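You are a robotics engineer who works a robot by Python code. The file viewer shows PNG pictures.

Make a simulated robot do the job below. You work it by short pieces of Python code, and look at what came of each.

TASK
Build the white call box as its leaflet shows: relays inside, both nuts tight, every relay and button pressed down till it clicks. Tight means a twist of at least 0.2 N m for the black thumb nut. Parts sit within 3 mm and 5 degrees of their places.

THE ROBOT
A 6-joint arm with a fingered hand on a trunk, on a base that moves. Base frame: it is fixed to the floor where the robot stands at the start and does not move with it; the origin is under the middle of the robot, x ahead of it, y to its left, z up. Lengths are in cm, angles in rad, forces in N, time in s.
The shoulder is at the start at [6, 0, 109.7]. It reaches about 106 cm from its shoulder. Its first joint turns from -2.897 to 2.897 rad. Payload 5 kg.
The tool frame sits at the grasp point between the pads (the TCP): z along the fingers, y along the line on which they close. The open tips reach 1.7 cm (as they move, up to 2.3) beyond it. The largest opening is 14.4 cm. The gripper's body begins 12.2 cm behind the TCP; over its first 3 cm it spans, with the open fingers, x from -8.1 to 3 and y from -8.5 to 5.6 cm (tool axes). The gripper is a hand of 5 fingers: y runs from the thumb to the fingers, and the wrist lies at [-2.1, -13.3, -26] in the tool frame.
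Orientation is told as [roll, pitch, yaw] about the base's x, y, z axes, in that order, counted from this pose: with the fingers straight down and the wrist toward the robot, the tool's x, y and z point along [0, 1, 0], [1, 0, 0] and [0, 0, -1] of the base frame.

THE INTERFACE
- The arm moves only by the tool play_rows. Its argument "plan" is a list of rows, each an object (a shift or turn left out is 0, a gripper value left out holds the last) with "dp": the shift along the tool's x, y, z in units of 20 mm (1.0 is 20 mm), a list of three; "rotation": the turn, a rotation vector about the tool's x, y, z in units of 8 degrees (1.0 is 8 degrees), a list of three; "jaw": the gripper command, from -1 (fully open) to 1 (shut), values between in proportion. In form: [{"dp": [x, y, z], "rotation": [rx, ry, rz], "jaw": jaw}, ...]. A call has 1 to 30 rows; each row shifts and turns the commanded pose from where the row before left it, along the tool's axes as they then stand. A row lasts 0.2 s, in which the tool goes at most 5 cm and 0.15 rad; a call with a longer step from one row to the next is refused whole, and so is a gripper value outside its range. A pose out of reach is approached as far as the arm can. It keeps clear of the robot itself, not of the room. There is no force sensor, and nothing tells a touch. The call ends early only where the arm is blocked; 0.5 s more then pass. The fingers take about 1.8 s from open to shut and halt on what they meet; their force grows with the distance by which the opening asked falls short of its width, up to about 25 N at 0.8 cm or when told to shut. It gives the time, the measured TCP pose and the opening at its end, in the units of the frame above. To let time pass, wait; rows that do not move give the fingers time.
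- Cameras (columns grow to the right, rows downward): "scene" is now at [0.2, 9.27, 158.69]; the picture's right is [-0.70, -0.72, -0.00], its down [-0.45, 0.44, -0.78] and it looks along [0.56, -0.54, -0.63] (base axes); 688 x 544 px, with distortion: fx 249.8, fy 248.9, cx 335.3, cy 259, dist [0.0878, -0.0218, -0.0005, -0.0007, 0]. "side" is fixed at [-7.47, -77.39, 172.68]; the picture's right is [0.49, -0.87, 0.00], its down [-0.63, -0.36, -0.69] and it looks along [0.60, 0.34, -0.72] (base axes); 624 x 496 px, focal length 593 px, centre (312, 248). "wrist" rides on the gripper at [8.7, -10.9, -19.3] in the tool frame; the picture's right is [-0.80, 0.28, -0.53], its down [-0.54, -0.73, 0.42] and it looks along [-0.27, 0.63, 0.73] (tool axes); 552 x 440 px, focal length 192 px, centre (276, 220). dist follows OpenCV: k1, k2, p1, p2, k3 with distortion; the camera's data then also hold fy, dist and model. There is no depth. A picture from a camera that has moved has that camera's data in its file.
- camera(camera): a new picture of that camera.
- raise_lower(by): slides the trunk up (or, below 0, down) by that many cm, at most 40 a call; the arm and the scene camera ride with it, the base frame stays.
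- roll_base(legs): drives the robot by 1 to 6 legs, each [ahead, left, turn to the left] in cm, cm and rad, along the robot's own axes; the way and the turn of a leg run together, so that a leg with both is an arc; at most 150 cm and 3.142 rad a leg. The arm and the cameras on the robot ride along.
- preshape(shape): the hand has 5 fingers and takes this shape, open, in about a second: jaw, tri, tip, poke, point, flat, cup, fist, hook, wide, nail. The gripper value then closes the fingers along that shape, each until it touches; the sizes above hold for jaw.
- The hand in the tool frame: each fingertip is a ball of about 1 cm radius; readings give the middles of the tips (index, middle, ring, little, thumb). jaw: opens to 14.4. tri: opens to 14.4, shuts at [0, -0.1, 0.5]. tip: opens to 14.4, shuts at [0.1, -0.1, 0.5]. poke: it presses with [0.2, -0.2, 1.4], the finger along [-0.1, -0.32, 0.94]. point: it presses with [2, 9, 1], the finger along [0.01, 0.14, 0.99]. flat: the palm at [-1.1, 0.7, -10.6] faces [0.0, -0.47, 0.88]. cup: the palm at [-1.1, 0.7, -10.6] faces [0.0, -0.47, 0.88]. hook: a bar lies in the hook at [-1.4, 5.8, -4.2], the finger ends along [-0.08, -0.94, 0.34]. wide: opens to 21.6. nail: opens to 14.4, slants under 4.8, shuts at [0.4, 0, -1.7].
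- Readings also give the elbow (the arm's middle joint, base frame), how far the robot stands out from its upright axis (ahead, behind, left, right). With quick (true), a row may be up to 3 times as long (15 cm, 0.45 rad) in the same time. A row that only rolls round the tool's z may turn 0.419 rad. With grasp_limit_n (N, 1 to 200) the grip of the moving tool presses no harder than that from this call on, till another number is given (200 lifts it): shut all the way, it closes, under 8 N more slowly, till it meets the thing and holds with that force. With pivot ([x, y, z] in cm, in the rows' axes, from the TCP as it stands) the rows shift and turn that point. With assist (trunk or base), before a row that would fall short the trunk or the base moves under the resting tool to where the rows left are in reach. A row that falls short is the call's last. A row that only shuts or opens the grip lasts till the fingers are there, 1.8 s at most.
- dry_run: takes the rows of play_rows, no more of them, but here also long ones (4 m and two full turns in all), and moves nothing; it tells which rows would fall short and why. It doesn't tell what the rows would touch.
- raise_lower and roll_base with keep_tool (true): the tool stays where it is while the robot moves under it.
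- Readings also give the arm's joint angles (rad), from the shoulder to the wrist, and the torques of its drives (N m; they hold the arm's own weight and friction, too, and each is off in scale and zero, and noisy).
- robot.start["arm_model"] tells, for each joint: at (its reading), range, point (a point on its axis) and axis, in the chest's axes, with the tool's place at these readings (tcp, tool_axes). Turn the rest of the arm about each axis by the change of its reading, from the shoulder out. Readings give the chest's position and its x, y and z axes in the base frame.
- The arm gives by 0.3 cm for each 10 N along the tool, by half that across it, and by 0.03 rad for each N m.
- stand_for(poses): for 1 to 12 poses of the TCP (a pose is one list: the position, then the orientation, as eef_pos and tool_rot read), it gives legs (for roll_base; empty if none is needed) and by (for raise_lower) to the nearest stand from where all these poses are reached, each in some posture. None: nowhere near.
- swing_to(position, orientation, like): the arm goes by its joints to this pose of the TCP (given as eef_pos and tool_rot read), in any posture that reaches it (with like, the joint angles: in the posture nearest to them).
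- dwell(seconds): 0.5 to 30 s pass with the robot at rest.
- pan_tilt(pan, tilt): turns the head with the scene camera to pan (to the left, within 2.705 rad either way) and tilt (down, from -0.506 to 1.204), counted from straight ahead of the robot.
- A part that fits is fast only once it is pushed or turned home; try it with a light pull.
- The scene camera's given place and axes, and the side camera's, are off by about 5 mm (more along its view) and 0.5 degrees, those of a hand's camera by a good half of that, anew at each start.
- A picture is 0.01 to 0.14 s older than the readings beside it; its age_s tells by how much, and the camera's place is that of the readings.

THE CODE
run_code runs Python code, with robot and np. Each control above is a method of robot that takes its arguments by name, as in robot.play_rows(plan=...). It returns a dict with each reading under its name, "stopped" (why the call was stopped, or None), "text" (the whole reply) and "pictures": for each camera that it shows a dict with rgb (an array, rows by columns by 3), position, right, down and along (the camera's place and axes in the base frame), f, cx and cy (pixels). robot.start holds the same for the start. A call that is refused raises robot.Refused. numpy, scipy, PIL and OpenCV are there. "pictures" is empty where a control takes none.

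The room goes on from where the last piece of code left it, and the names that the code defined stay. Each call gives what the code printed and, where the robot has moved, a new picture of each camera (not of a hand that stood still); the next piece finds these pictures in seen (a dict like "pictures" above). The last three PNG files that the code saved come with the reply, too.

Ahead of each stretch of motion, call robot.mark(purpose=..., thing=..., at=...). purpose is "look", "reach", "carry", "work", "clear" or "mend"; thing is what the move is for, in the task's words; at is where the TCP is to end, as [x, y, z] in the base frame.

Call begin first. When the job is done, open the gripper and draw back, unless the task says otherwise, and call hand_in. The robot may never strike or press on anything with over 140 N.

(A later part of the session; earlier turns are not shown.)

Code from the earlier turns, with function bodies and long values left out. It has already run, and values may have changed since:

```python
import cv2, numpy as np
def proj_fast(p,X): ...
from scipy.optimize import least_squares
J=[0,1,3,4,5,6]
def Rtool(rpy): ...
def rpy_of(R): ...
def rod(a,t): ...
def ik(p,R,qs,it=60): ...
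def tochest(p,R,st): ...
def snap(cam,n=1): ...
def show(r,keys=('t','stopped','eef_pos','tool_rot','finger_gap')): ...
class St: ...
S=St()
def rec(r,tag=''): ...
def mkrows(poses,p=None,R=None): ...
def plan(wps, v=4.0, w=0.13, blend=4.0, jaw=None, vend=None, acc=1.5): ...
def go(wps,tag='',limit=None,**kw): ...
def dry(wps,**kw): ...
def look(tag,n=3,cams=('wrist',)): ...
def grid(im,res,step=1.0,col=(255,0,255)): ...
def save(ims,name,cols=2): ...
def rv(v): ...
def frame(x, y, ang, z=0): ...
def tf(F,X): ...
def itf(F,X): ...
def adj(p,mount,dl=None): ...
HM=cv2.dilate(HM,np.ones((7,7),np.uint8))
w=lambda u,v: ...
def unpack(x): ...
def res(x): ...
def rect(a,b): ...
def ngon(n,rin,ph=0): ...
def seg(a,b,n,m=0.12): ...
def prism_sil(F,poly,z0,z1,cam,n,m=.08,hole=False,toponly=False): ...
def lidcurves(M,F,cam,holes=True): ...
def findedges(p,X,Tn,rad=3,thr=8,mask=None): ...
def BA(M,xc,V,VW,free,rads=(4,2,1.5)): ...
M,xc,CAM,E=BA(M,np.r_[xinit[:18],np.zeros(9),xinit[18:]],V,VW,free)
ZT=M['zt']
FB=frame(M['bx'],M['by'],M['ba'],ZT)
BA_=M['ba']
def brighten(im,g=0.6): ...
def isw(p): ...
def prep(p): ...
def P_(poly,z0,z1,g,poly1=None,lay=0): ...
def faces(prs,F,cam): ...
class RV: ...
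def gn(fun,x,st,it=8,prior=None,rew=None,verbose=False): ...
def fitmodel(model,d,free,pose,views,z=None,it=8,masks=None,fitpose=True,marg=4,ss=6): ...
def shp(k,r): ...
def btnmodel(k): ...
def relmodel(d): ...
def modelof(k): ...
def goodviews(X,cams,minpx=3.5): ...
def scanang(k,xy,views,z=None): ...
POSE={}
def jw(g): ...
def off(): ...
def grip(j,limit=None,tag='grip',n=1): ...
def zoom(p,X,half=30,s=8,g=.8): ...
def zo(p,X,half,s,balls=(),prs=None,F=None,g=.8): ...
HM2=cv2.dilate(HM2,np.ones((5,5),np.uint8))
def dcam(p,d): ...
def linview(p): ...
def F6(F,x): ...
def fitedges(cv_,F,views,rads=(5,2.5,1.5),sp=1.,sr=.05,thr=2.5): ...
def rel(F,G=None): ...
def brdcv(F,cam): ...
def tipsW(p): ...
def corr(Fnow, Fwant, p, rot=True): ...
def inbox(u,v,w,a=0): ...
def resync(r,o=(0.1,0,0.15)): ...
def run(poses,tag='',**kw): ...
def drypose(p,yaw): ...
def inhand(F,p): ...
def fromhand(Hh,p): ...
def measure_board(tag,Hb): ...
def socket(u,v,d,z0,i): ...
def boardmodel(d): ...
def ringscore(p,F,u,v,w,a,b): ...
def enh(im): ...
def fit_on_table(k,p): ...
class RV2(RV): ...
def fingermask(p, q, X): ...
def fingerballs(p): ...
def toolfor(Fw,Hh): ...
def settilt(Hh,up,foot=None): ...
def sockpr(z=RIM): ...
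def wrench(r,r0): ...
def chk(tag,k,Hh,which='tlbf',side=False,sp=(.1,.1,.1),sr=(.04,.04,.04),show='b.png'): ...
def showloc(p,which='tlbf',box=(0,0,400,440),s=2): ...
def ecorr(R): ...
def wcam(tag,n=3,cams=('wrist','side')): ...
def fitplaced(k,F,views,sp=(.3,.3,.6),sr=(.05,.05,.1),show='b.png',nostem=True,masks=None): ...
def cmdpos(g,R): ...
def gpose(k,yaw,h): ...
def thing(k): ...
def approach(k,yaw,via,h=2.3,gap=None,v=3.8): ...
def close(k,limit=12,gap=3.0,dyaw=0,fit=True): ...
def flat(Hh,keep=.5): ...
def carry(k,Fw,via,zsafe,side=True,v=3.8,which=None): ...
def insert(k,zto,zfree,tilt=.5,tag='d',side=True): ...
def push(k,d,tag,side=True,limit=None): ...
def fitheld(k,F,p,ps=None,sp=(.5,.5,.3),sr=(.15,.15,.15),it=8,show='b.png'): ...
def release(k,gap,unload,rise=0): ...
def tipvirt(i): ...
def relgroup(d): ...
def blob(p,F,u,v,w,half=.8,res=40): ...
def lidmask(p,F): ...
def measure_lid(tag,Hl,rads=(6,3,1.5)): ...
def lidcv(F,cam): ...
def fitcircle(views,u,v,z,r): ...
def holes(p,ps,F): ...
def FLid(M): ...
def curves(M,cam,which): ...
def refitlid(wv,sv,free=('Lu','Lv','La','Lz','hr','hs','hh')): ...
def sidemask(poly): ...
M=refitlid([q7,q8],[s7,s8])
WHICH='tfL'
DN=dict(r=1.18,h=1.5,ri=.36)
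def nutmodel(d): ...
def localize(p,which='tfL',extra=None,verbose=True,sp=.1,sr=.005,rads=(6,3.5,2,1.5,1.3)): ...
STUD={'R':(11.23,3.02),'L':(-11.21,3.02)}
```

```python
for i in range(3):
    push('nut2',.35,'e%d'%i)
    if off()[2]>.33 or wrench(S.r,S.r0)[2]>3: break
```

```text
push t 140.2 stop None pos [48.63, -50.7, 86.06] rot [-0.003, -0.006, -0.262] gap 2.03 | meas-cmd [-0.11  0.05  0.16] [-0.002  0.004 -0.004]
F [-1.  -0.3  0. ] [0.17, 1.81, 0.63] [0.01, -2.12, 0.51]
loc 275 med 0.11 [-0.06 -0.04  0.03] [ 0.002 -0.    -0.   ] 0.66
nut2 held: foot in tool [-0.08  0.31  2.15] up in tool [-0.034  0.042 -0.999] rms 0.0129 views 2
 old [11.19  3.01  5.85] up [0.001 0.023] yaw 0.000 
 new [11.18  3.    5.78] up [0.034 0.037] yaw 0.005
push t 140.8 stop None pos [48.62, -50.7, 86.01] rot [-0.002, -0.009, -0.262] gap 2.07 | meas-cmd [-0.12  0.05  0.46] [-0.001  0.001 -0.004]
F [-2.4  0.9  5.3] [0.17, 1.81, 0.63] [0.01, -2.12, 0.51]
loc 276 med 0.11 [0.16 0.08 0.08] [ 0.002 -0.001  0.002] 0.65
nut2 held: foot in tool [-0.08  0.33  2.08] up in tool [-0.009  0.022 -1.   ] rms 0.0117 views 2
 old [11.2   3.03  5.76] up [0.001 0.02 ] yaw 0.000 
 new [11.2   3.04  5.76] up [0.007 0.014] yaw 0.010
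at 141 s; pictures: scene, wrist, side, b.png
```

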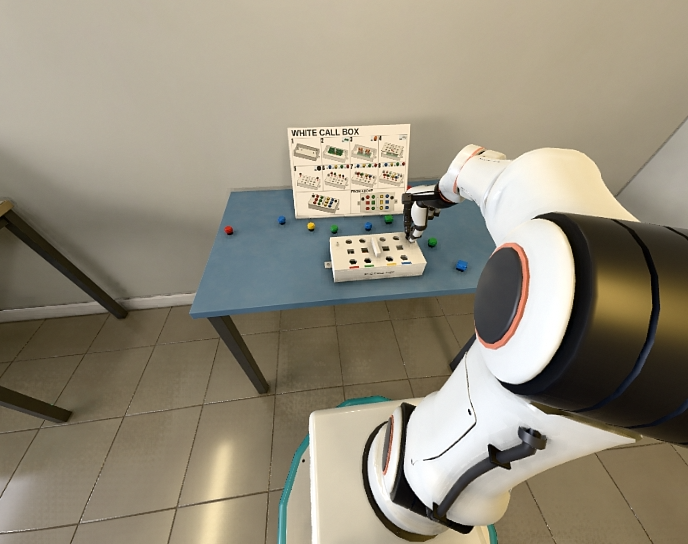

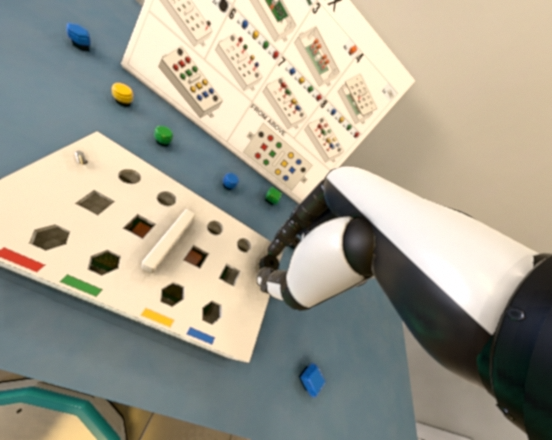

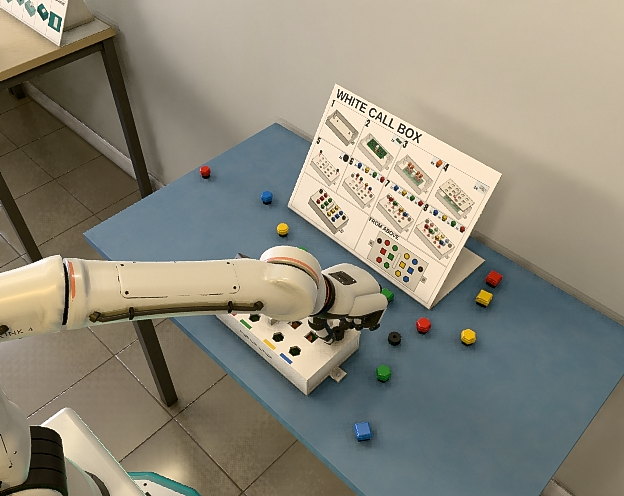

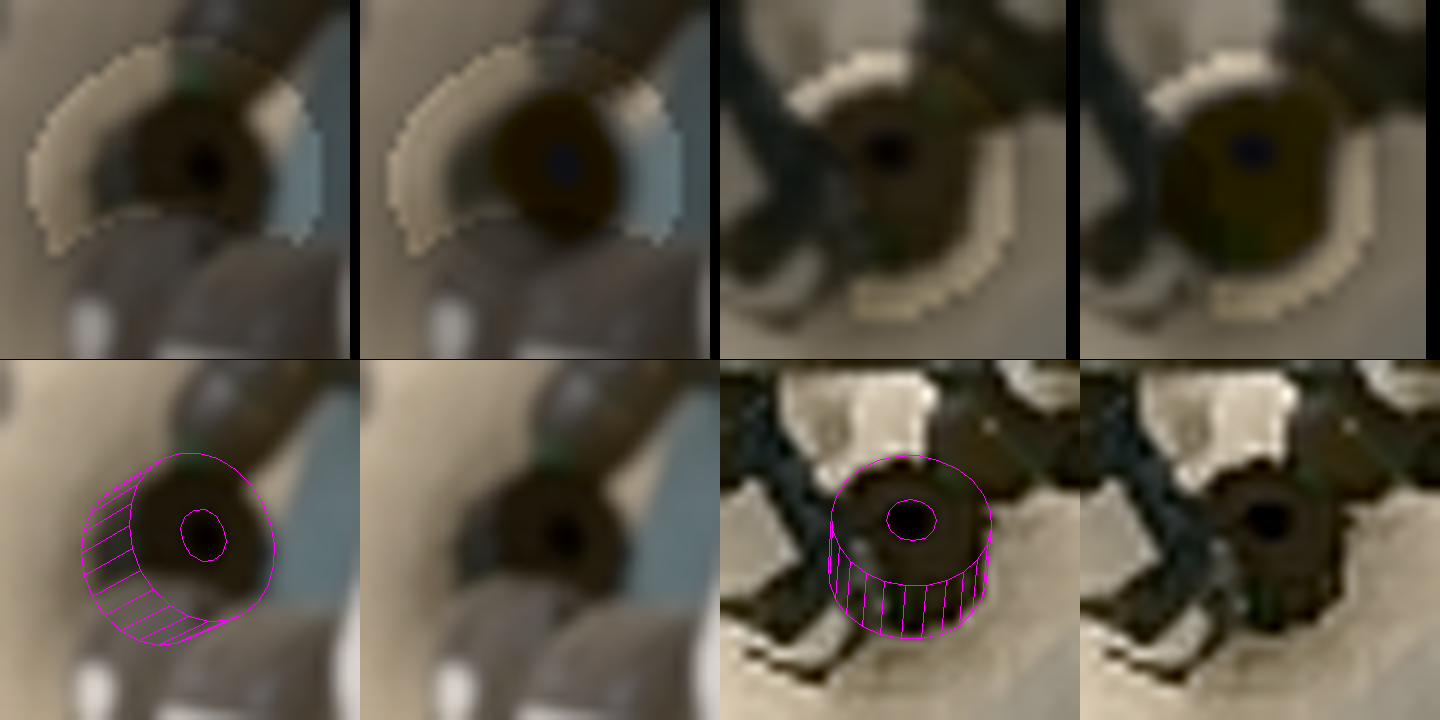

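```python
print([l for l in S.r['text'].split('\n') if 'joints allow' in l or 'joint angles' in l])
NC=np.array([.015,-.06,0])
AXIS=(S.p+S.R@(NC+[0,0,1.]))[:2]
def turnposes(y0,y1,z0,z1,w=.149,jaws=None,axis=None):
    axis=AXIS if axis is None else axis;tot=abs(y1-y0);n=1
    while True:
        k=np.arange(n);sp=np.minimum(w,np.minimum(.07*(k+1),.07*(n-k)))
        if sp.sum()>=tot: break
        n+=1
    f=np.cumsum(sp)/sp.sum();o=[]
    for a in f:
        R=Rtool([0,0,y0+(y1-y0)*a]);o.append((np.r_[axis,z0+(z1-z0)*a]-R@NC,R,None))
    return o
ps_=turnposes(BA_,-3.6,S.p[2],S.p[2]);print(len(ps_),robot.dry_run(plan=mkrows(ps_))['text'])
ps_=turnposes(BA_,1.7,S.p[2],S.p[2]);print(len(ps_),robot.dry_run(plan=mkrows(ps_))['text'])
ST=(-3.75,-21.86,-0.25,87.7)
for nm in 'RL':
  for rng in(np.arange(-.26,-4,-.3),np.arange(-.26,1.8,.3)):
    q=np.array(S.r['joint angles'])
    for y in rng:
        pc,Rr=tochest(tf(FB,[*STUD[nm],7.6])[0],Rtool([0,0,y]),ST);q,ok=ik(pc,Rr,q);print(nm,round(y,2),q[J].round(2),ok)
```

```text
['joint angles: [0.417, -0.045, 0.0, 1.991, 0.232, 0.724, -0.864]', "joints allow a turn about the tool's z of: [0.175, -1.745]"]
24 would fall short: row 23 (row 23: joint 5 at its end (1 is at the shoulder); short by 0.2 cm and 0.14 rad; the last pose is in reach with the trunk moved by 5.0 cm; with assist the robot looks for a place from which the rows are in reach)
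fingertips at the last pose, as now bent (base frame): [[46.9, -50.0, 85.1], [49.4, -49.8, 94.1], [50.7, -47.8, 95.0], [51.6, -46.3, 95.7], [50.5, -51.6, 85.3]]
15 would fall short: row 14, 15 (row 14: joint 6 at its end (1 is at the shoulder); short by 0.1 cm and 0.105 rad; another posture of the arm reaches the last pose; with assist the robot looks for a place from which the rows are in reach)
fingertips at the last pose, as now bent (base frame): [[48.3, -48.9, 85.1], [49.9, -50.8, 94.1], [52.2, -50.8, 95.0], [54.0, -50.7, 95.7], [48.9, -52.7, 85.3]]
R -0.26 [ 0.42 -0.03  1.98  0.22  0.73 -0.86] True
R -0.56 [ 0.33 -0.07  2.02 -0.14  0.64 -0.19] True
R -0.86 [ 0.23 -0.07  2.01 -0.58  0.72  0.45] True
R -1.16 [ 0.14 -0.02  1.97 -0.87  0.94  0.87] True
R -1.46 [ 0.07  0.06  1.88 -1.02  1.2   1.12] True
R -1.76 [ 0.04  0.16  1.76 -1.11  1.47  1.28] True
R -2.06 [ 0.03  0.27  1.62 -1.17  1.73  1.39] True
R -2.36 [ 0.05  0.38  1.46 -1.22  2.    1.47] True
R -2.66 [ 0.08  0.49  1.31 -1.28  2.26  1.52] True
R -2.96 [ 0.12  0.58  1.16 -1.36  2.54  1.54] True
R -3.26 [ 0.17  0.67  1.03 -1.5   2.86  1.51] True
R -3.56 [-0.09  2.06  0.03 -2.52  2.62 -3.  ] False
R -3.86 [-0.37  2.06  0.03 -2.37  2.34 -3.  ] False
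R -0.26 [ 0.42 -0.03  1.98  0.22  0.73 -0.86] True
R 0.04 [ 0.48  0.04  1.89  0.37  0.95 -1.37] True
R 0.34 [ 0.52  0.14  1.78  0.36  1.2  -1.75] True
R 0.64 [ 0.53  0.25  1.64  0.26  1.46 -2.07] True
R 0.94 [ 0.52  0.36  1.48  0.12  1.72 -2.38] True
R 1.24 [ 0.49  0.47  1.33 -0.07  1.99 -2.69] True
R 1.54 [ 0.45  0.57  1.18 -0.31  2.26 -3.  ] False
L -0.26 [-0.14 -0.12  2.06 -0.33  0.65  0.09] True
L -0.56 [-0.23 -0.1   2.04 -0.72  0.8   0.65] True
L -0.86 [-0.32 -0.03  1.98 -0.95  1.04  1.  ] True
L -1.16 [-0.37  0.06  1.88 -1.07  1.31  1.21] True
L -1.46 [-0.39  0.16  1.75 -1.13  1.57  1.35] True
L -1.76 [-0.39  0.27  1.61 -1.18  1.83  1.44] True
L -2.06 [-0.37  0.38  1.46 -1.23  2.08  1.51] True
L -2.36 [-0.33  0.48  1.31 -1.28  2.34  1.57] True
L -2.66 [-0.28  0.57  1.18 -1.34  2.59  1.6 ] True
L -2.96 [-0.23  0.63  1.08 -1.43  2.85  1.63] True
L -3.26 [-0.55  2.06  0.03 -2.33  2.45 -3.  ] False
L -3.56 [-0.82  2.06  0.03 -2.44  2.4  -3.  ] False
L -3.86 [-0.9   2.06  0.03 -2.55  2.56 -3.  ] False
L -0.26 [-0.14 -0.12  2.06 -0.33  0.65  0.09] True
L 0.04 [-0.04 -0.09  2.04  0.11  0.68 -0.61] True
L 0.34 [ 0.04 -0.03  1.97  0.34  0.85 -1.19] True
L 0.64 [ 0.1   0.06  1.87  0.38  1.09 -1.62] True
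L 0.94 [ 0.12  0.17  1.74  0.31  1.35 -1.96] True
L 1.24 [ 0.11  0.28  1.6   0.19  1.61 -2.27] True
L 1.54 [ 0.09  0.39  1.45  0.02  1.86 -2.57] True
at 141 s; pictures: scene, wrist, side
```

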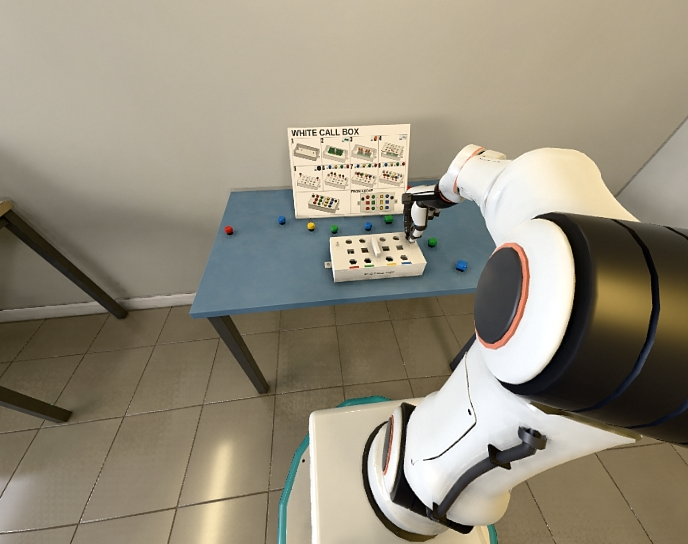

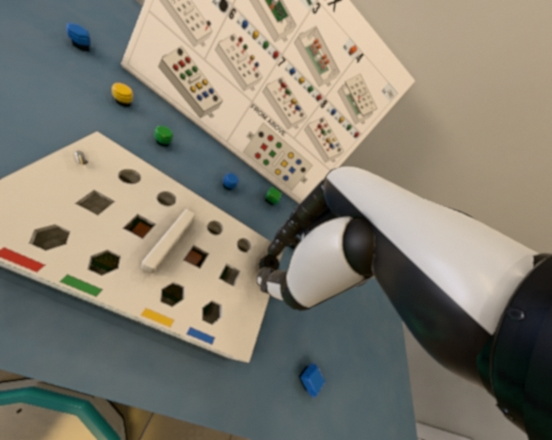

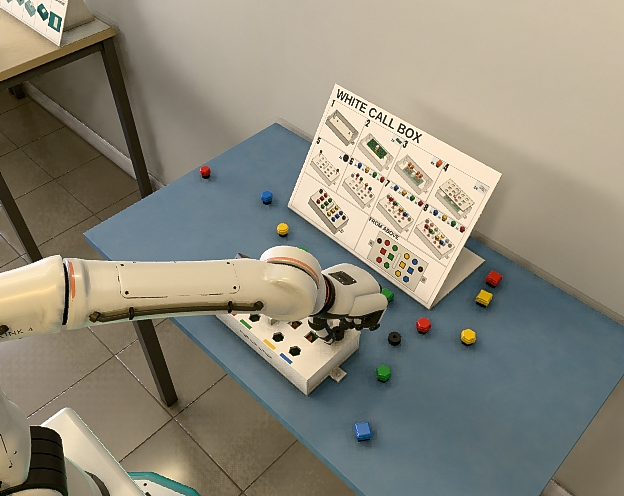

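```python
def nutstate(k,tag,nm,Hh=None,side=False):
    p=wcam(tag);p['mask']=HM2;p=localize(p,WHICH,sp=.15);CAM[tag]=p
    t,R=p['tcp'];L=itf(FB,t+R@np.array([-.08,.33,2.1]))[0]
    print('pinch axis at',L.round(2),'tool yaw %.2f'%rpy_of(R)[2],'tips',S.r['fingertips'][0],S.r['fingertips'][4])
    # nut height with its axis fixed on the stud
    pr=nutmodel(DN);z=L[2];out=[]
    for q in (p,CAM[tag+'_s']):
        X=tf(FB,[*STUD[nm],z+1])[0];rr=RV2(q,pr,inbox(*STUD[nm],z),marg=4 if isw(q) else 2,mask=fingermask(p,q,X))
        if rr.ok:
            rr.setbg(pr,inbox(*STUD[nm],z),3);zs=z+np.arange(-.4,.41,.04);c=[(rr.res(pr,inbox(*STUD[nm],a))**2).sum() for a in zs];out.append(round(float(zs[np.argmin(c)]),2))
    print('nut z',out)
    F=inbox(*STUD[nm],out[0]);save([zo(p,X,24,15,(),pr,F,g=.6),zoom(CAM[tag+'_s'],X,24,15,.6)],'a.png');return p,L
robot.mark(purpose='work',thing='black thumb nut',at=list(map(float,S.p)))
nutstate('nut2','n0','R')
run(turnposes(BA_,-2.6,S.p[2],S.p[2]-.03),'screw');print(S.r['joint torques'])
p,L=nutstate('nut2','n1','R')
```

```text
loc 277 med 0.10 [0.16 0.08 0.08] [ 0.002 -0.001  0.002] 0.65
pinch axis at [11.2   3.05  5.74] tool yaw -0.26 tips [0.17, 1.81, 0.63] [0.01, -2.12, 0.51]
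nut z [5.74, 5.82]
screw t 144.5 stop None pos [48.55, -50.84, 86.06] rot [0.003, 0.003, -2.596] gap 1.95 | meas-cmd [-0.09 -0.1   0.54] [-0.001 -0.004  0.004]
[-0.14, -27.25, -0.54, -6.33, -1.2, 0.04, -0.64]
loc 158 med 0.13 [-0.13  0.1  -0.05] [-0.002 -0.004  0.002] 0.59
pinch axis at [11.26  3.02  5.67] tool yaw -2.59 tips [0.08, 1.96, 0.65] [0.05, -2.04, 0.38]
nut z [5.75, 5.75]
at 144 s; pictures: scene, wrist, side, a.png
```

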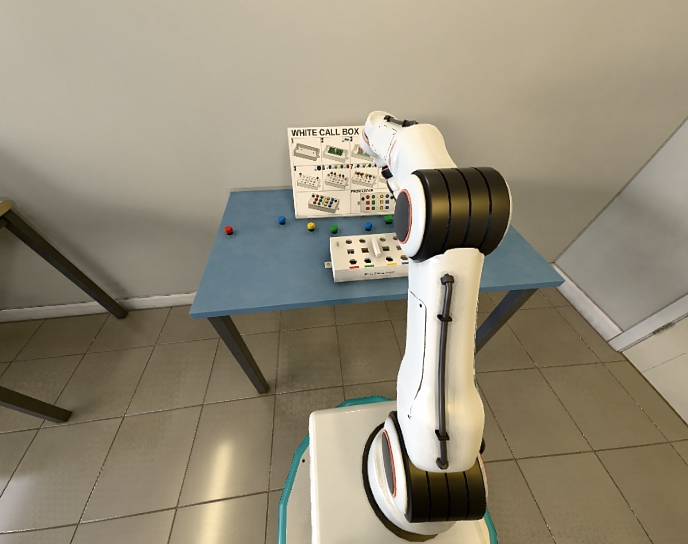

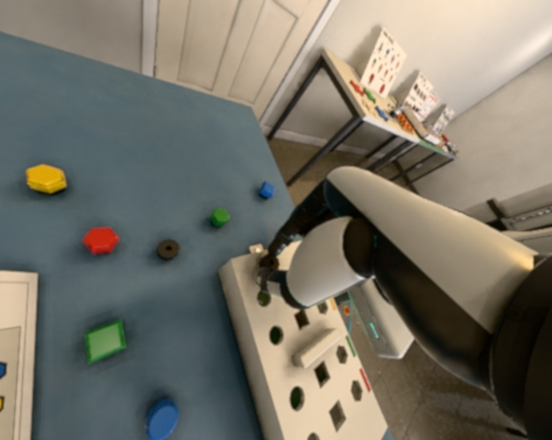

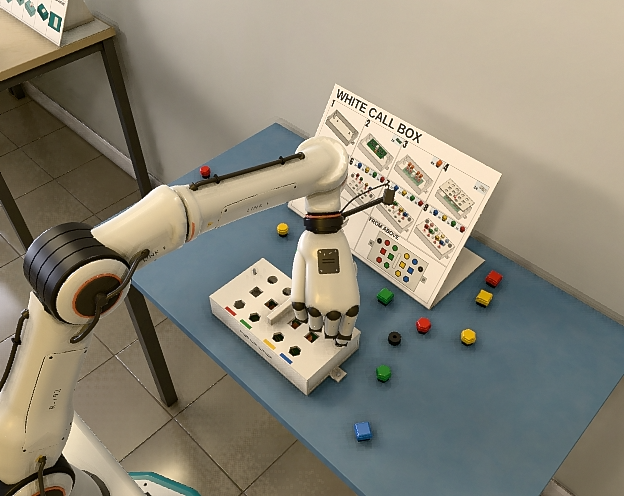

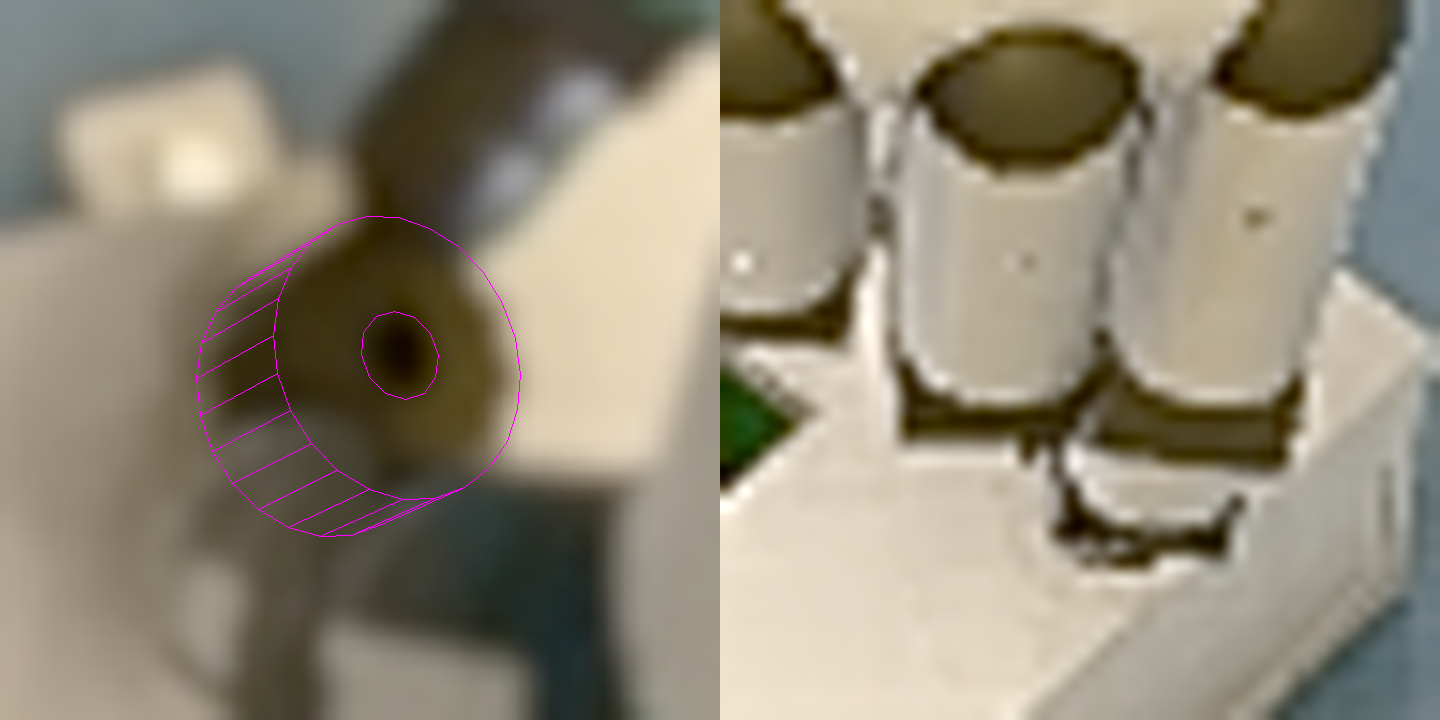

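```python
def rollposes(y0,y1,w,a):
    tot=abs(y1-y0);n=1
    while True:
        k=np.arange(n);sp=np.minimum(w,np.minimum(a*(k+1),a*(n-k)))
        if sp.sum()>=tot: break
        n+=1
    return y0+(y1-y0)*np.cumsum(sp)/sp.sum()
def roll(y1,w,a,tag,**kw):
    y0=S.yaw;ys=rollposes(y0,y1,w,a);d=np.diff(np.r_[y0,ys])
    r=robot.play_rows(plan=[{'rotation':[0,0,float(-x/np.radians(8))]} for x in d],**kw)
    S.R=Rtool([0,0,y1]);S.yaw=y1;rec(r,tag)
    for l in r['text'].split('\n'):
        if 'out of reach' in l or 'short' in l or 'blocked' in l: print('!!!',l);S.bad=True
    return r
S.yaw=-2.6
def regrip(h,ystart=1.05,limit=12,pre=0.,gap=3.9):
    c=np.r_[AXIS,ZT+h-.18]
    run([(c,S.R,None),(c,S.R,jw(gap))],'open');S.topen=np.array(S.r['joint torques'])
    roll(ystart,.36,.12,'back')
    run([(c,S.R,1)]+([(c-[0,0,pre],S.R,None)] if pre else []),'grip',grasp_limit_n=limit);print('  tips',S.r['fingertips'][0],S.r['fingertips'][4])
regrip(7.72,pre=.15)
p,L=nutstate('nut2','n2','R')
if abs(S.r['finger_gap']-2.1)<.4 and not S.bad:
    roll(-2.6,.22,.08,'screw');print(S.r['joint torques'])
    p,L=nutstate('nut2','n3','R')
```

```text
open t 146.1 stop None pos [48.69, -50.74, 86.02] rot [0.0, 0.003, -2.597] gap 4.29 | meas-cmd [-0.01 -0.01  0.25] [ 0.002 -0.003  0.003]
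back t 149.9 stop None pos [48.74, -50.81, 85.94] rot [0.0, -0.004, 1.051] gap 4.28 | meas-cmd [ 0.04 -0.08  0.17] [ 0.003 -0.002  0.001]
grip t 152.2 stop None pos [48.75, -50.76, 85.89] rot [0.004, -0.003, 1.047] gap 2.18 | meas-cmd [ 0.05 -0.03  0.27] [ 0.005  0.002 -0.003]
  tips [0.06, 1.9, 0.47] [-0.01, -2.09, 0.27]
loc 257 med 0.13 [ 0.11 -0.01 -0.03] [-0.003  0.002  0.002] 0.56
pinch axis at [11.28  3.16  5.59] tool yaw 1.05 tips [0.06, 1.9, 0.47] [-0.01, -2.09, 0.27]
nut z [5.75, 5.39]
screw t 156.6 stop None pos [48.68, -50.73, 85.86] rot [0.006, -0.002, -2.598] gap 2.01 | meas-cmd [-0.02 -0.    0.24] [-0.006 -0.001  0.002]
[0.32, -29.39, -0.15, -8.47, -2.23, -0.56, -0.24]
loc 156 med 0.15 [-0.08  0.04  0.07] [-0.003 -0.001  0.005] 0.6
pinch axis at [11.21  3.    5.53] tool yaw -2.60 tips [0.13, 1.92, 0.56] [-0.14, -2.15, 0.42]
nut z [5.65, 5.73]
at 157 s; pictures: scene, wrist, side, a.png
```

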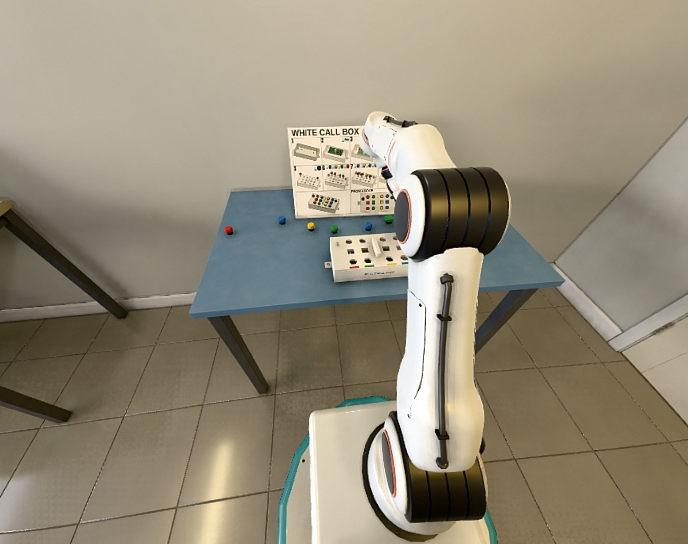

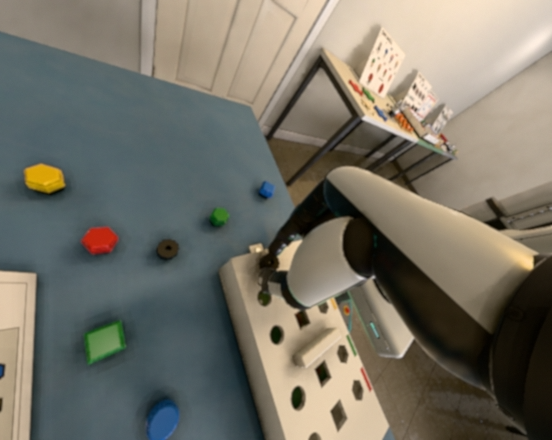

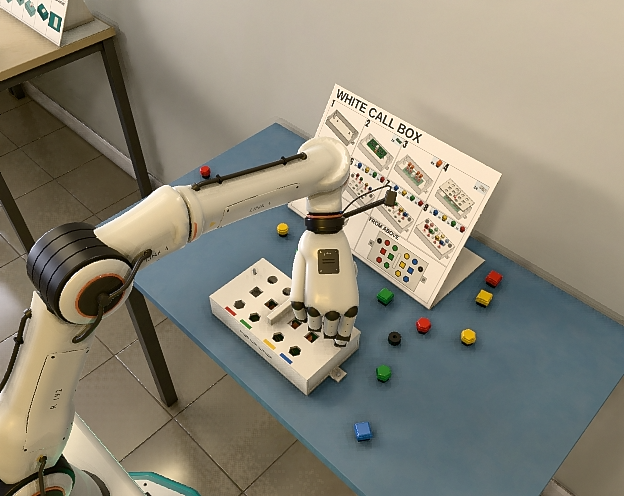

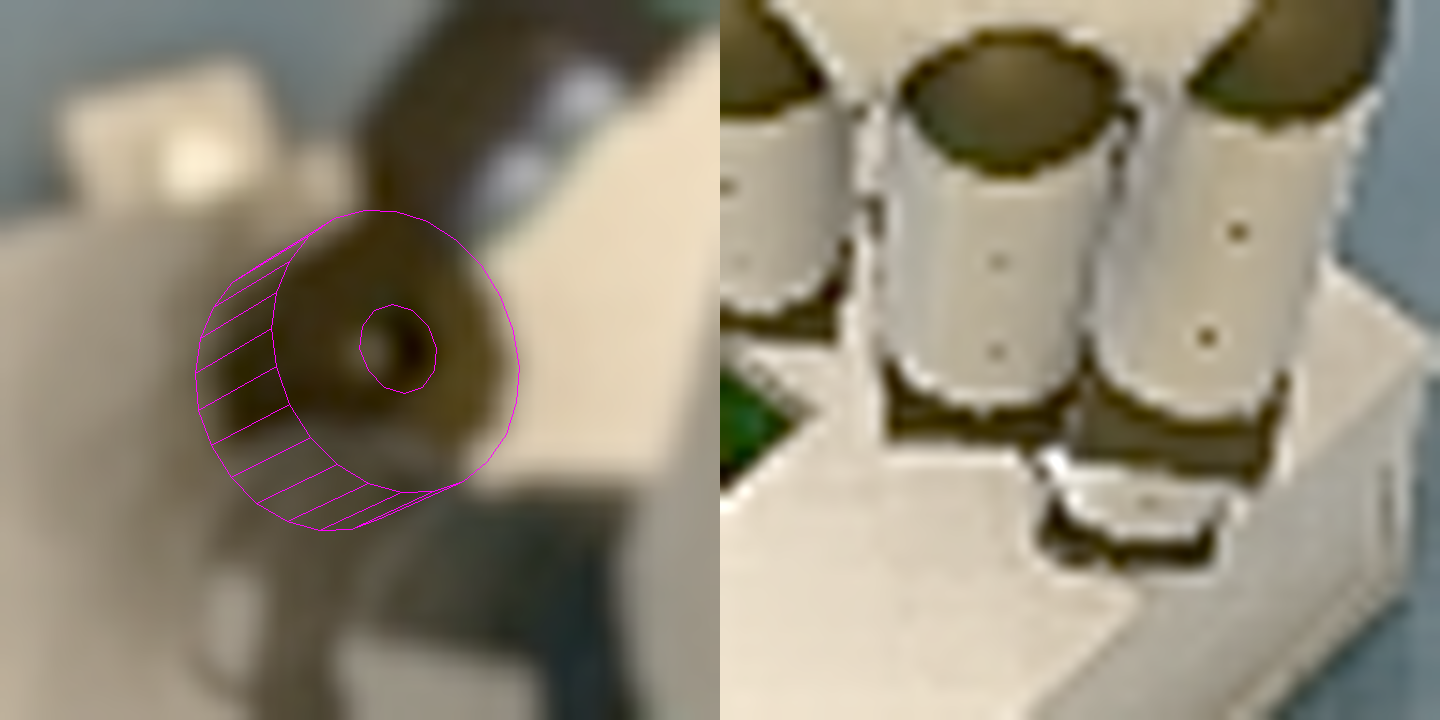

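```python
hs=7.6
for i in range(2):
    regrip(hs-.12*i,limit=14);print('  open torques',S.topen)
    if abs(S.r['finger_gap']-2.1)>.4 or S.bad: break
    roll(-2.6,.22,.08,'screw');print(S.r['joint torques'])
    p,L=nutstate('nut2','n%d'%(4+i),'R')
    if abs(S.r['fingertips'][0][0]-S.r['fingertips'][4][0])>.5: break
```

```text
open t 158.2 stop None pos [48.71, -50.73, 85.7] rot [0.003, 0.001, -2.597] gap 3.98 | meas-cmd [ 0.01 -0.    0.05] [-0.002 -0.002  0.003]
back t 162.1 stop None pos [48.75, -50.71, 85.75] rot [0.001, 0.0, 1.048] gap 3.98 | meas-cmd [0.05 0.02 0.1 ] [ 0.     0.001 -0.002]
grip t 164.2 stop None pos [48.72, -50.72, 85.72] rot [0.0, 0.0, 1.048] gap 1.73 | meas-cmd [0.02 0.01 0.07] [ 0.     0.    -0.002]
  tips [0.03, 1.91, 0.6] [0.04, -2.08, 0.43]
  open torques [ -0.15 -30.86  -0.83  -7.33  -2.19   0.14  -0.54]
screw t 168.7 stop None pos [48.64, -50.73, 85.76] rot [0.004, -0.002, -2.604] gap 1.73 | meas-cmd [-0.06 -0.    0.11] [-0.004 -0.    -0.004]
[-0.47, -32.8, -0.4, -9.88, -2.36, -0.37, -0.38]
loc 154 med 0.14 [-0.11  0.03  0.05] [ 0.001 -0.005  0.002] 0.59
pinch axis at [11.14  2.96  5.52] tool yaw -2.60 tips [0.03, 1.91, 0.6] [0.03, -2.03, 0.38]
nut z [5.64, 5.52]
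open t 170.5 stop None pos [48.61, -50.79, 85.84] rot [0.006, -0.001, -2.602] gap 4.02 | meas-cmd [-0.09 -0.06  0.31] [-0.006 -0.002 -0.002]
back t 174.2 stop None pos [48.71, -50.81, 85.82] rot [-0.005, -0.001, 1.05] gap 4.01 | meas-cmd [ 0.01 -0.08  0.29] [-0.002 -0.005 -0.   ]
grip t 175.9 stop None pos [48.66, -50.84, 85.82] rot [-0.002, -0.004, 1.048] gap 1.91 | meas-cmd [-0.04 -0.11  0.29] [ 0.002 -0.004 -0.002]
  tips [0.1, 1.94, 0.6] [0.0, -2.12, 0.4]
  open torques [  0.34 -30.98  -1.22  -8.57  -2.08   0.2   -0.35]
screw t 180.4 stop None pos [48.67, -50.82, 85.77] rot [0.001, -0.003, -2.599] gap 1.81 | meas-cmd [-0.03 -0.09  0.24] [-0.002  0.002  0.001]
[1.98, -30.24, -0.89, -8.38, -2.8, 0.1, -0.37]
loc 154 med 0.14 [-0.09 -0.02 -0.15] [-0.004 -0.002  0.003] 0.59
pinch axis at [11.1   2.99  5.45] tool yaw -2.60 tips [0.06, 1.99, 0.6] [0.11, -2.04, 0.4]
nut z [5.57, 5.61]
at 180 s; pictures: scene, wrist, side, a.png
```

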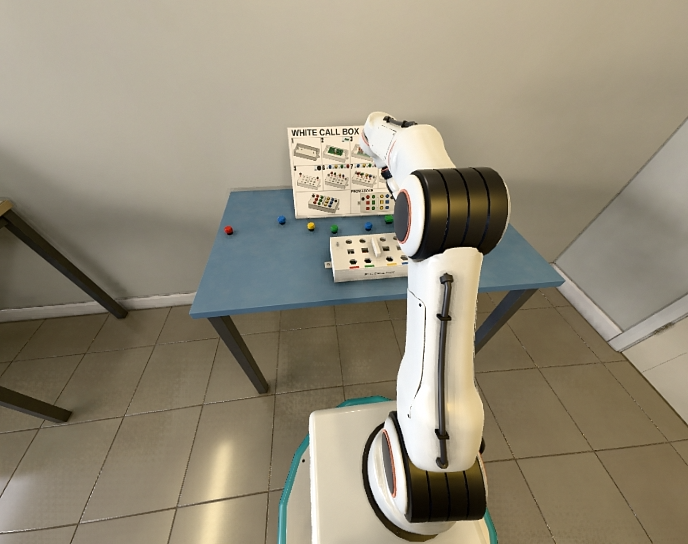

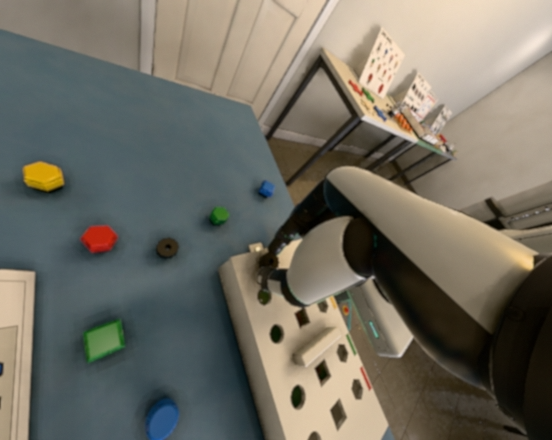

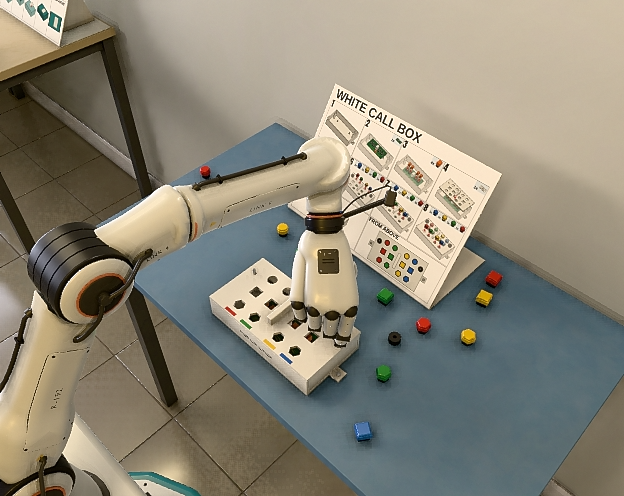

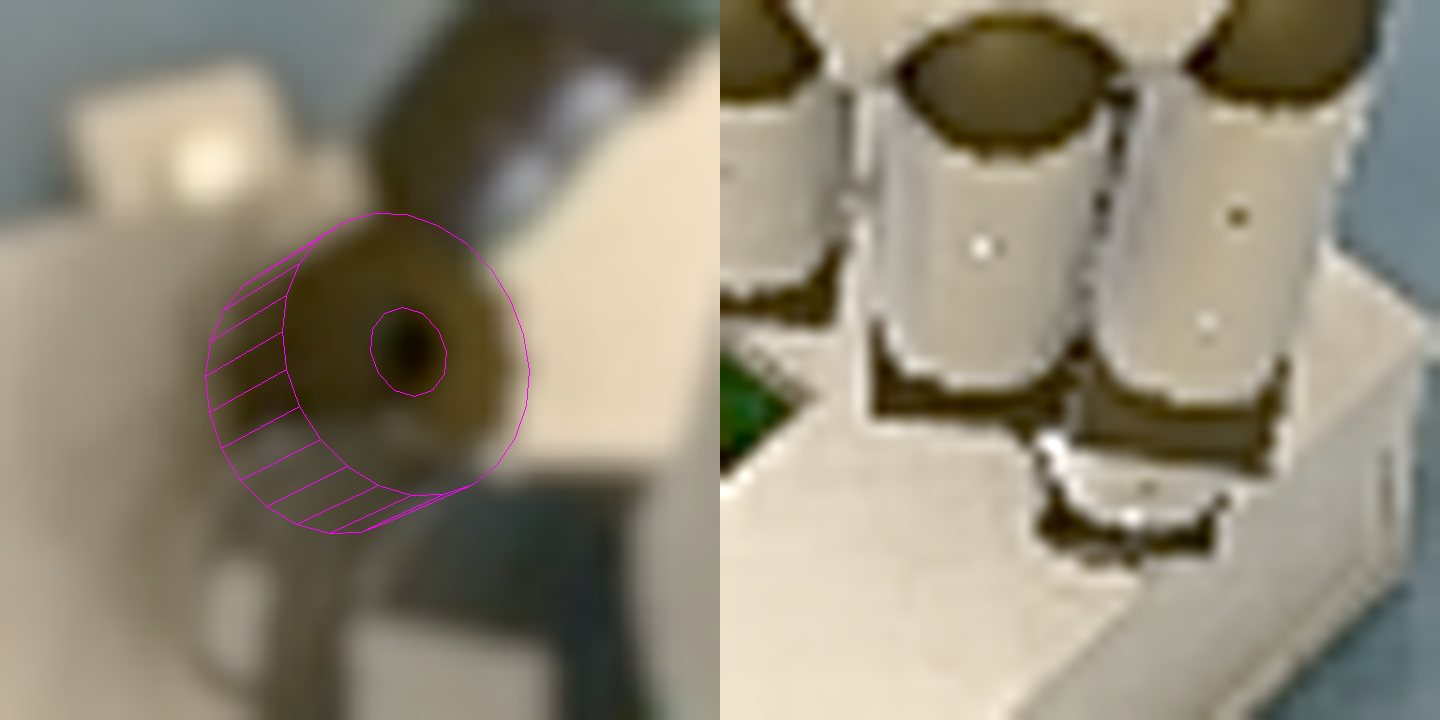

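```python
import inspect
print(DN)
p,L=nutstate('nut2','n2x','R')
```

```text
{'r': 1.18, 'h': 1.5, 'ri': 0.36}
loc 152 med 0.15 [-0.09 -0.02 -0.15] [-0.004 -0.002  0.003] 0.59
pinch axis at [11.1   2.99  5.45] tool yaw -2.60 tips [0.06, 1.99, 0.6] [0.11, -2.04, 0.4]
nut z [5.57, 5.65]
at 180 s; pictures: a.png
```

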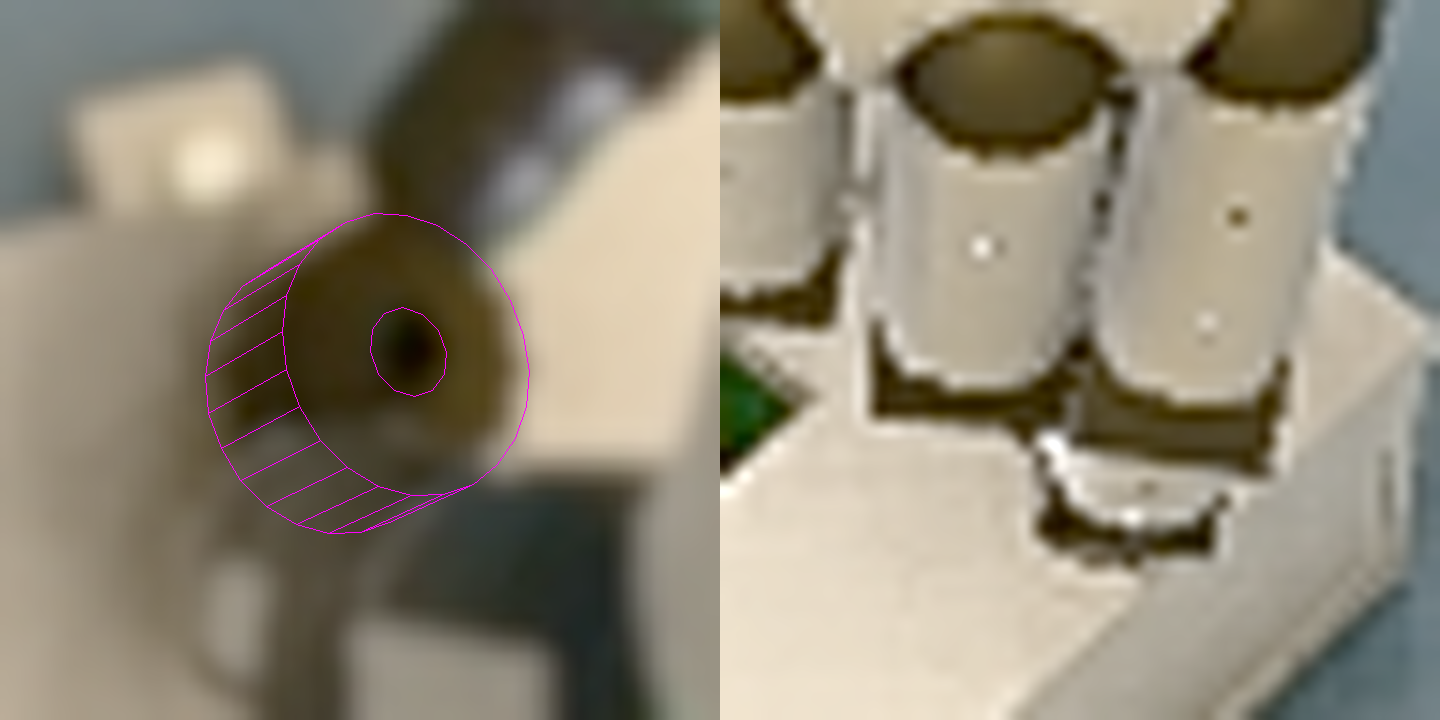

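```python
robot.mark(purpose='work',thing='black thumb nut',at=[float(AXIS[0]),float(AXIS[1]),85.6])
S.bad=False
for i in range(2):
    regrip(7.45-.05*i,ystart=1.05,limit=14)
    r=roll(-2.6,.22,.08,'screw');print(r['tool_rot'],r['joint torques'],'open',S.topen)
    p,L=nutstate('nut2','n2s%d'%(5+i),'R')
    if S.bad or abs(r['fingertips'][0][0]-r['fingertips'][4][0]+.05)>.15: break
```

```text
open t 182.3 stop None pos [48.64, -50.87, 85.79] rot [-0.001, 0.003, -2.601] gap 3.85 | meas-cmd [-0.06 -0.14  0.29] [ 0.002 -0.002 -0.001]
back t 186.2 stop None pos [48.71, -50.71, 85.68] rot [-0.001, 0.0, 1.05] gap 3.84 | meas-cmd [0.01 0.02 0.18] [-0.    -0.001  0.   ]
grip t 187.7 stop None pos [48.65, -50.83, 85.66] rot [0.004, -0.001, 1.049] gap 2.0 | meas-cmd [-0.05 -0.1   0.16] [ 0.003  0.003 -0.001]
  tips [0.12, 1.9, 0.49] [-0.06, -2.02, 0.4]
screw t 192.2 stop None pos [48.65, -50.81, 85.65] rot [0.006, -0.005, -2.602] gap 2.01 | meas-cmd [-0.05 -0.08  0.15] [-0.008  0.001 -0.002]
[0.006, -0.005, -2.602] [-0.15, -32.14, -0.56, -8.61, -2.36, -0.27, -0.34] open [  0.45 -30.52  -0.51  -8.97  -2.02   0.04  -0.57]
loc 154 med 0.15 [-0.17  0.12  0.05] [-0.001 -0.003  0.002] 0.6
pinch axis at [11.15  3.01  5.37] tool yaw -2.60 tips [0.08, 1.89, 0.63] [0.02, -2.05, 0.44]
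nut z [5.49, 5.41]
open t 194.1 stop None pos [48.65, -50.8, 85.68] rot [0.006, -0.003, -2.6] gap 3.82 | meas-cmd [-0.05 -0.07  0.23] [-0.007 -0.001  0.   ]
back t 198.0 stop None pos [48.66, -50.79, 85.73] rot [0.0, 0.0, 1.05] gap 3.82 | meas-cmd [-0.04 -0.06  0.28] [0. 0. 0.]
grip t 199.7 stop None pos [48.7, -50.73, 85.71] rot [0.002, -0.002, 1.05] gap 1.82 | meas-cmd [ 0.   -0.    0.26] [0.003 0.001 0.   ]
  tips [0.18, 1.76, 0.58] [-0.03, -2.07, 0.41]
screw t 204.1 stop None pos [48.61, -50.81, 85.77] rot [0.005, 0.002, -2.601] gap 1.7 | meas-cmd [-0.09 -0.08  0.32] [-0.003 -0.004 -0.001]
[0.005, 0.002, -2.601] [0.09, -30.47, -0.83, -9.31, -1.63, 0.25, -0.6] open [  0.16 -30.61  -1.28  -8.7   -2.06   0.17  -0.56]
loc 158 med 0.13 [-0.09  0.05 -0.03] [-0.001 -0.004  0.004] 0.59
pinch axis at [11.22  2.95  5.36] tool yaw -2.60 tips [0.18, 1.76, 0.58] [-0.01, -2.13, 0.43]
nut z [5.44, 5.36]
at 204 s; pictures: scene, wrist, side, a.png
```

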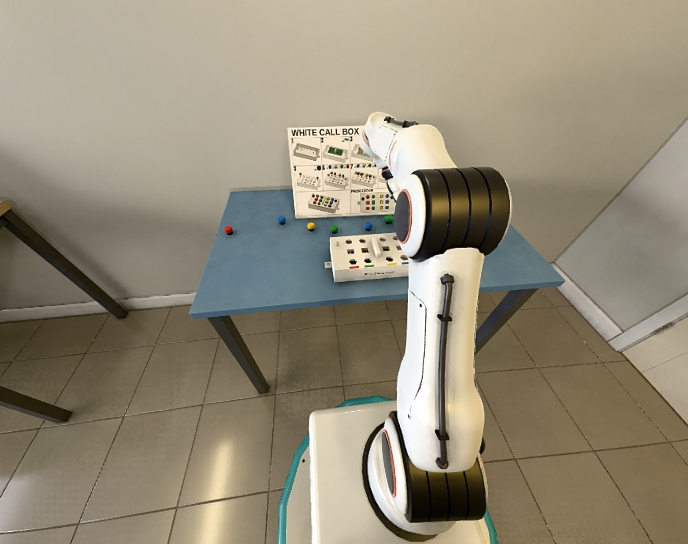

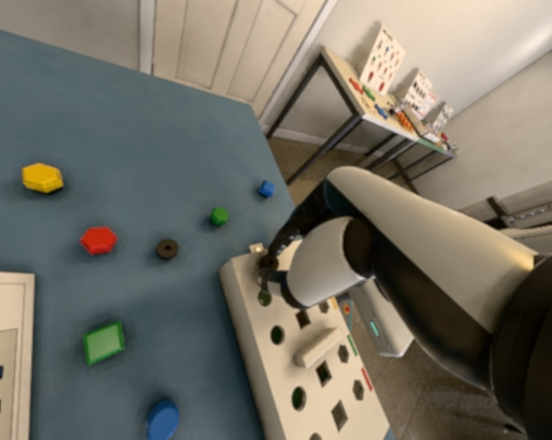

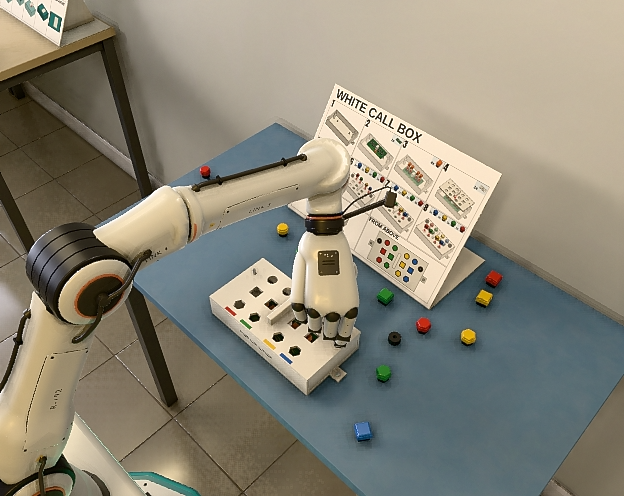

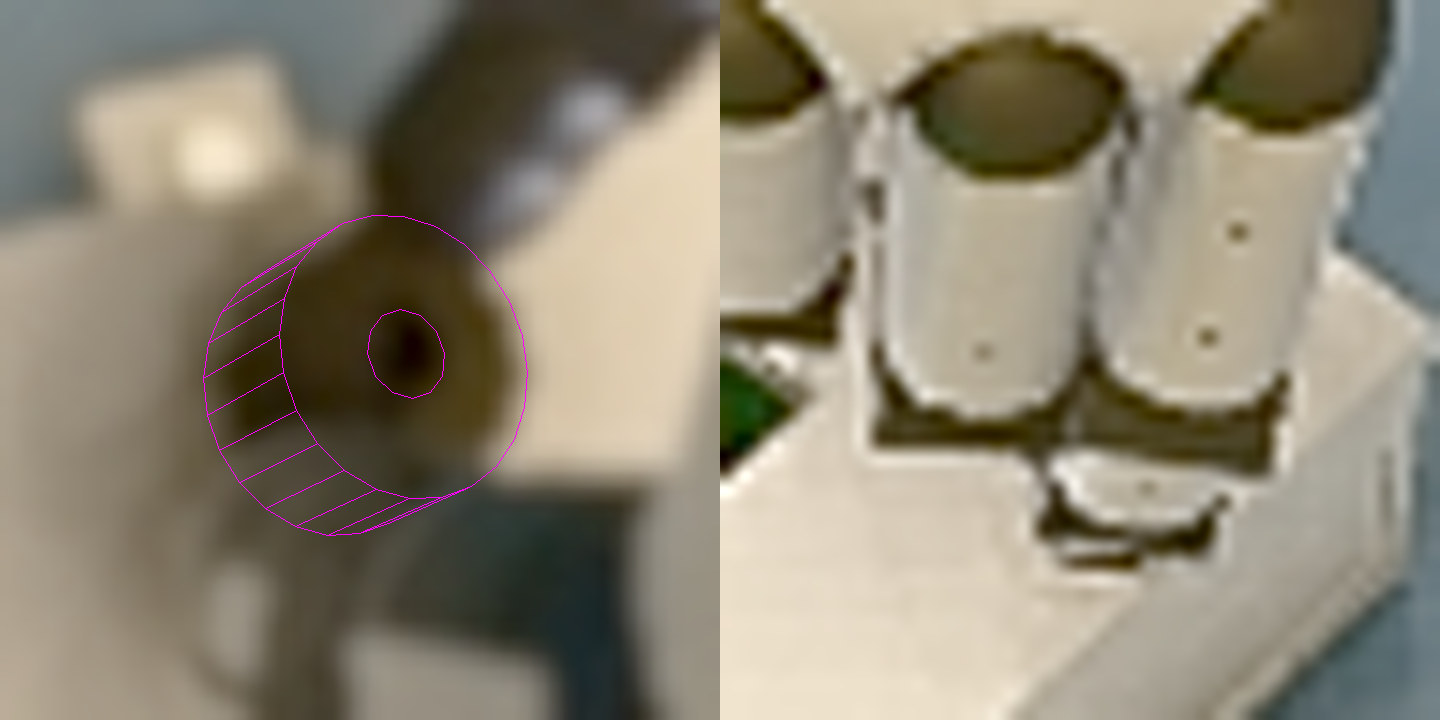

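```python
def strokes(k,nm,hs,i0,limit=14,y0=1.05,y1=-2.6):
    S.bad=False
    for i,h in enumerate(hs):
        regrip(h,ystart=y0,limit=limit);f0=np.array(S.r['fingertips'])
        r=roll(y1,.22,.08,'screw');f1=np.array(r['fingertips']);dx=(f1[0,0]-f1[4,0])-(f0[0,0]-f0[4,0])
        print(r['joint torques'],'open',S.topen,'shear %.2f'%dx)
        p,L=nutstate(k,k+'s%d'%(i0+i),nm)
        if S.bad or abs(dx)>.2: break
strokes('nut2','R',[7.22,7.18],7)
```

```text
open t 205.7 stop None pos [48.67, -50.73, 85.65] rot [0.001, 0.003, -2.601] gap 4.09 | meas-cmd [-0.03 -0.    0.38] [ 0.001 -0.003 -0.001]
back t 209.5 stop None pos [48.56, -50.8, 85.52] rot [0.001, 0.001, 1.05] gap 4.05 | meas-cmd [-0.14 -0.07  0.25] [-0.     0.001 -0.   ]
grip t 211.2 stop None pos [48.58, -50.77, 85.48] rot [0.002, 0.001, 1.049] gap 2.1 | meas-cmd [-0.12 -0.04  0.21] [ 0.     0.002 -0.001]
  tips [0.05, 1.91, 0.53] [0.07, -2.11, 0.41]
screw t 215.7 stop None pos [48.68, -50.74, 85.46] rot [0.002, 0.0, -2.598] gap 1.94 | meas-cmd [-0.02 -0.01  0.19] [-0.002 -0.001  0.002]
[-0.33, -30.57, -0.46, -9.34, -2.02, -0.19, -0.28] open [  1.   -30.93  -1.11  -9.1   -2.09   0.07  -0.61] shear 0.10
loc 156 med 0.15 [-0.2   0.02  0.05] [-0.004 -0.004  0.003] 0.6
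pinch axis at [11.19  2.96  5.2 ] tool yaw -2.60 tips [0.11, 1.82, 0.59] [0.03, -2.09, 0.27]
nut z [5.4, 5.2]
open t 217.4 stop None pos [48.65, -50.71, 85.49] rot [0.0, 0.001, -2.598] gap 4.12 | meas-cmd [-0.05  0.02  0.26] [ 0.001 -0.001  0.002]
back t 221.1 stop None pos [48.6, -50.81, 85.58] rot [-0.007, 0.0, 1.051] gap 4.11 | meas-cmd [-0.1  -0.08  0.35] [-0.003 -0.006  0.001]
grip t 222.8 stop None pos [48.72, -50.72, 85.32] rot [0.0, -0.003, 1.05] gap 1.7 | meas-cmd [0.02 0.01 0.09] [ 0.003 -0.001  0.   ]
  tips [0.1, 1.75, 0.57] [-0.02, -2.12, 0.45]
screw t 227.2 stop None pos [48.72, -51.0, 85.43] rot [0.005, 0.001, -2.593] gap 1.86 | meas-cmd [ 0.02 -0.27  0.2 ] [-0.004 -0.003  0.007]
[-0.84, -28.93, -0.66, -7.58, -0.7, 1.12, -0.59] open [  0.3  -30.47  -0.58  -7.98  -1.96   0.22  -0.48] shear -0.18
loc 153 med 0.13 [-0.08  0.1   0.08] [-0.001 -0.004  0.002] 0.59
pinch axis at [11.35  3.11  5.2 ] tool yaw -2.59 tips [0.19, 1.83, 0.56] [0.25, -2.13, 0.37]
nut z [5.36, 5.28]
at 227 s; pictures: scene, wrist, side, a.png
```

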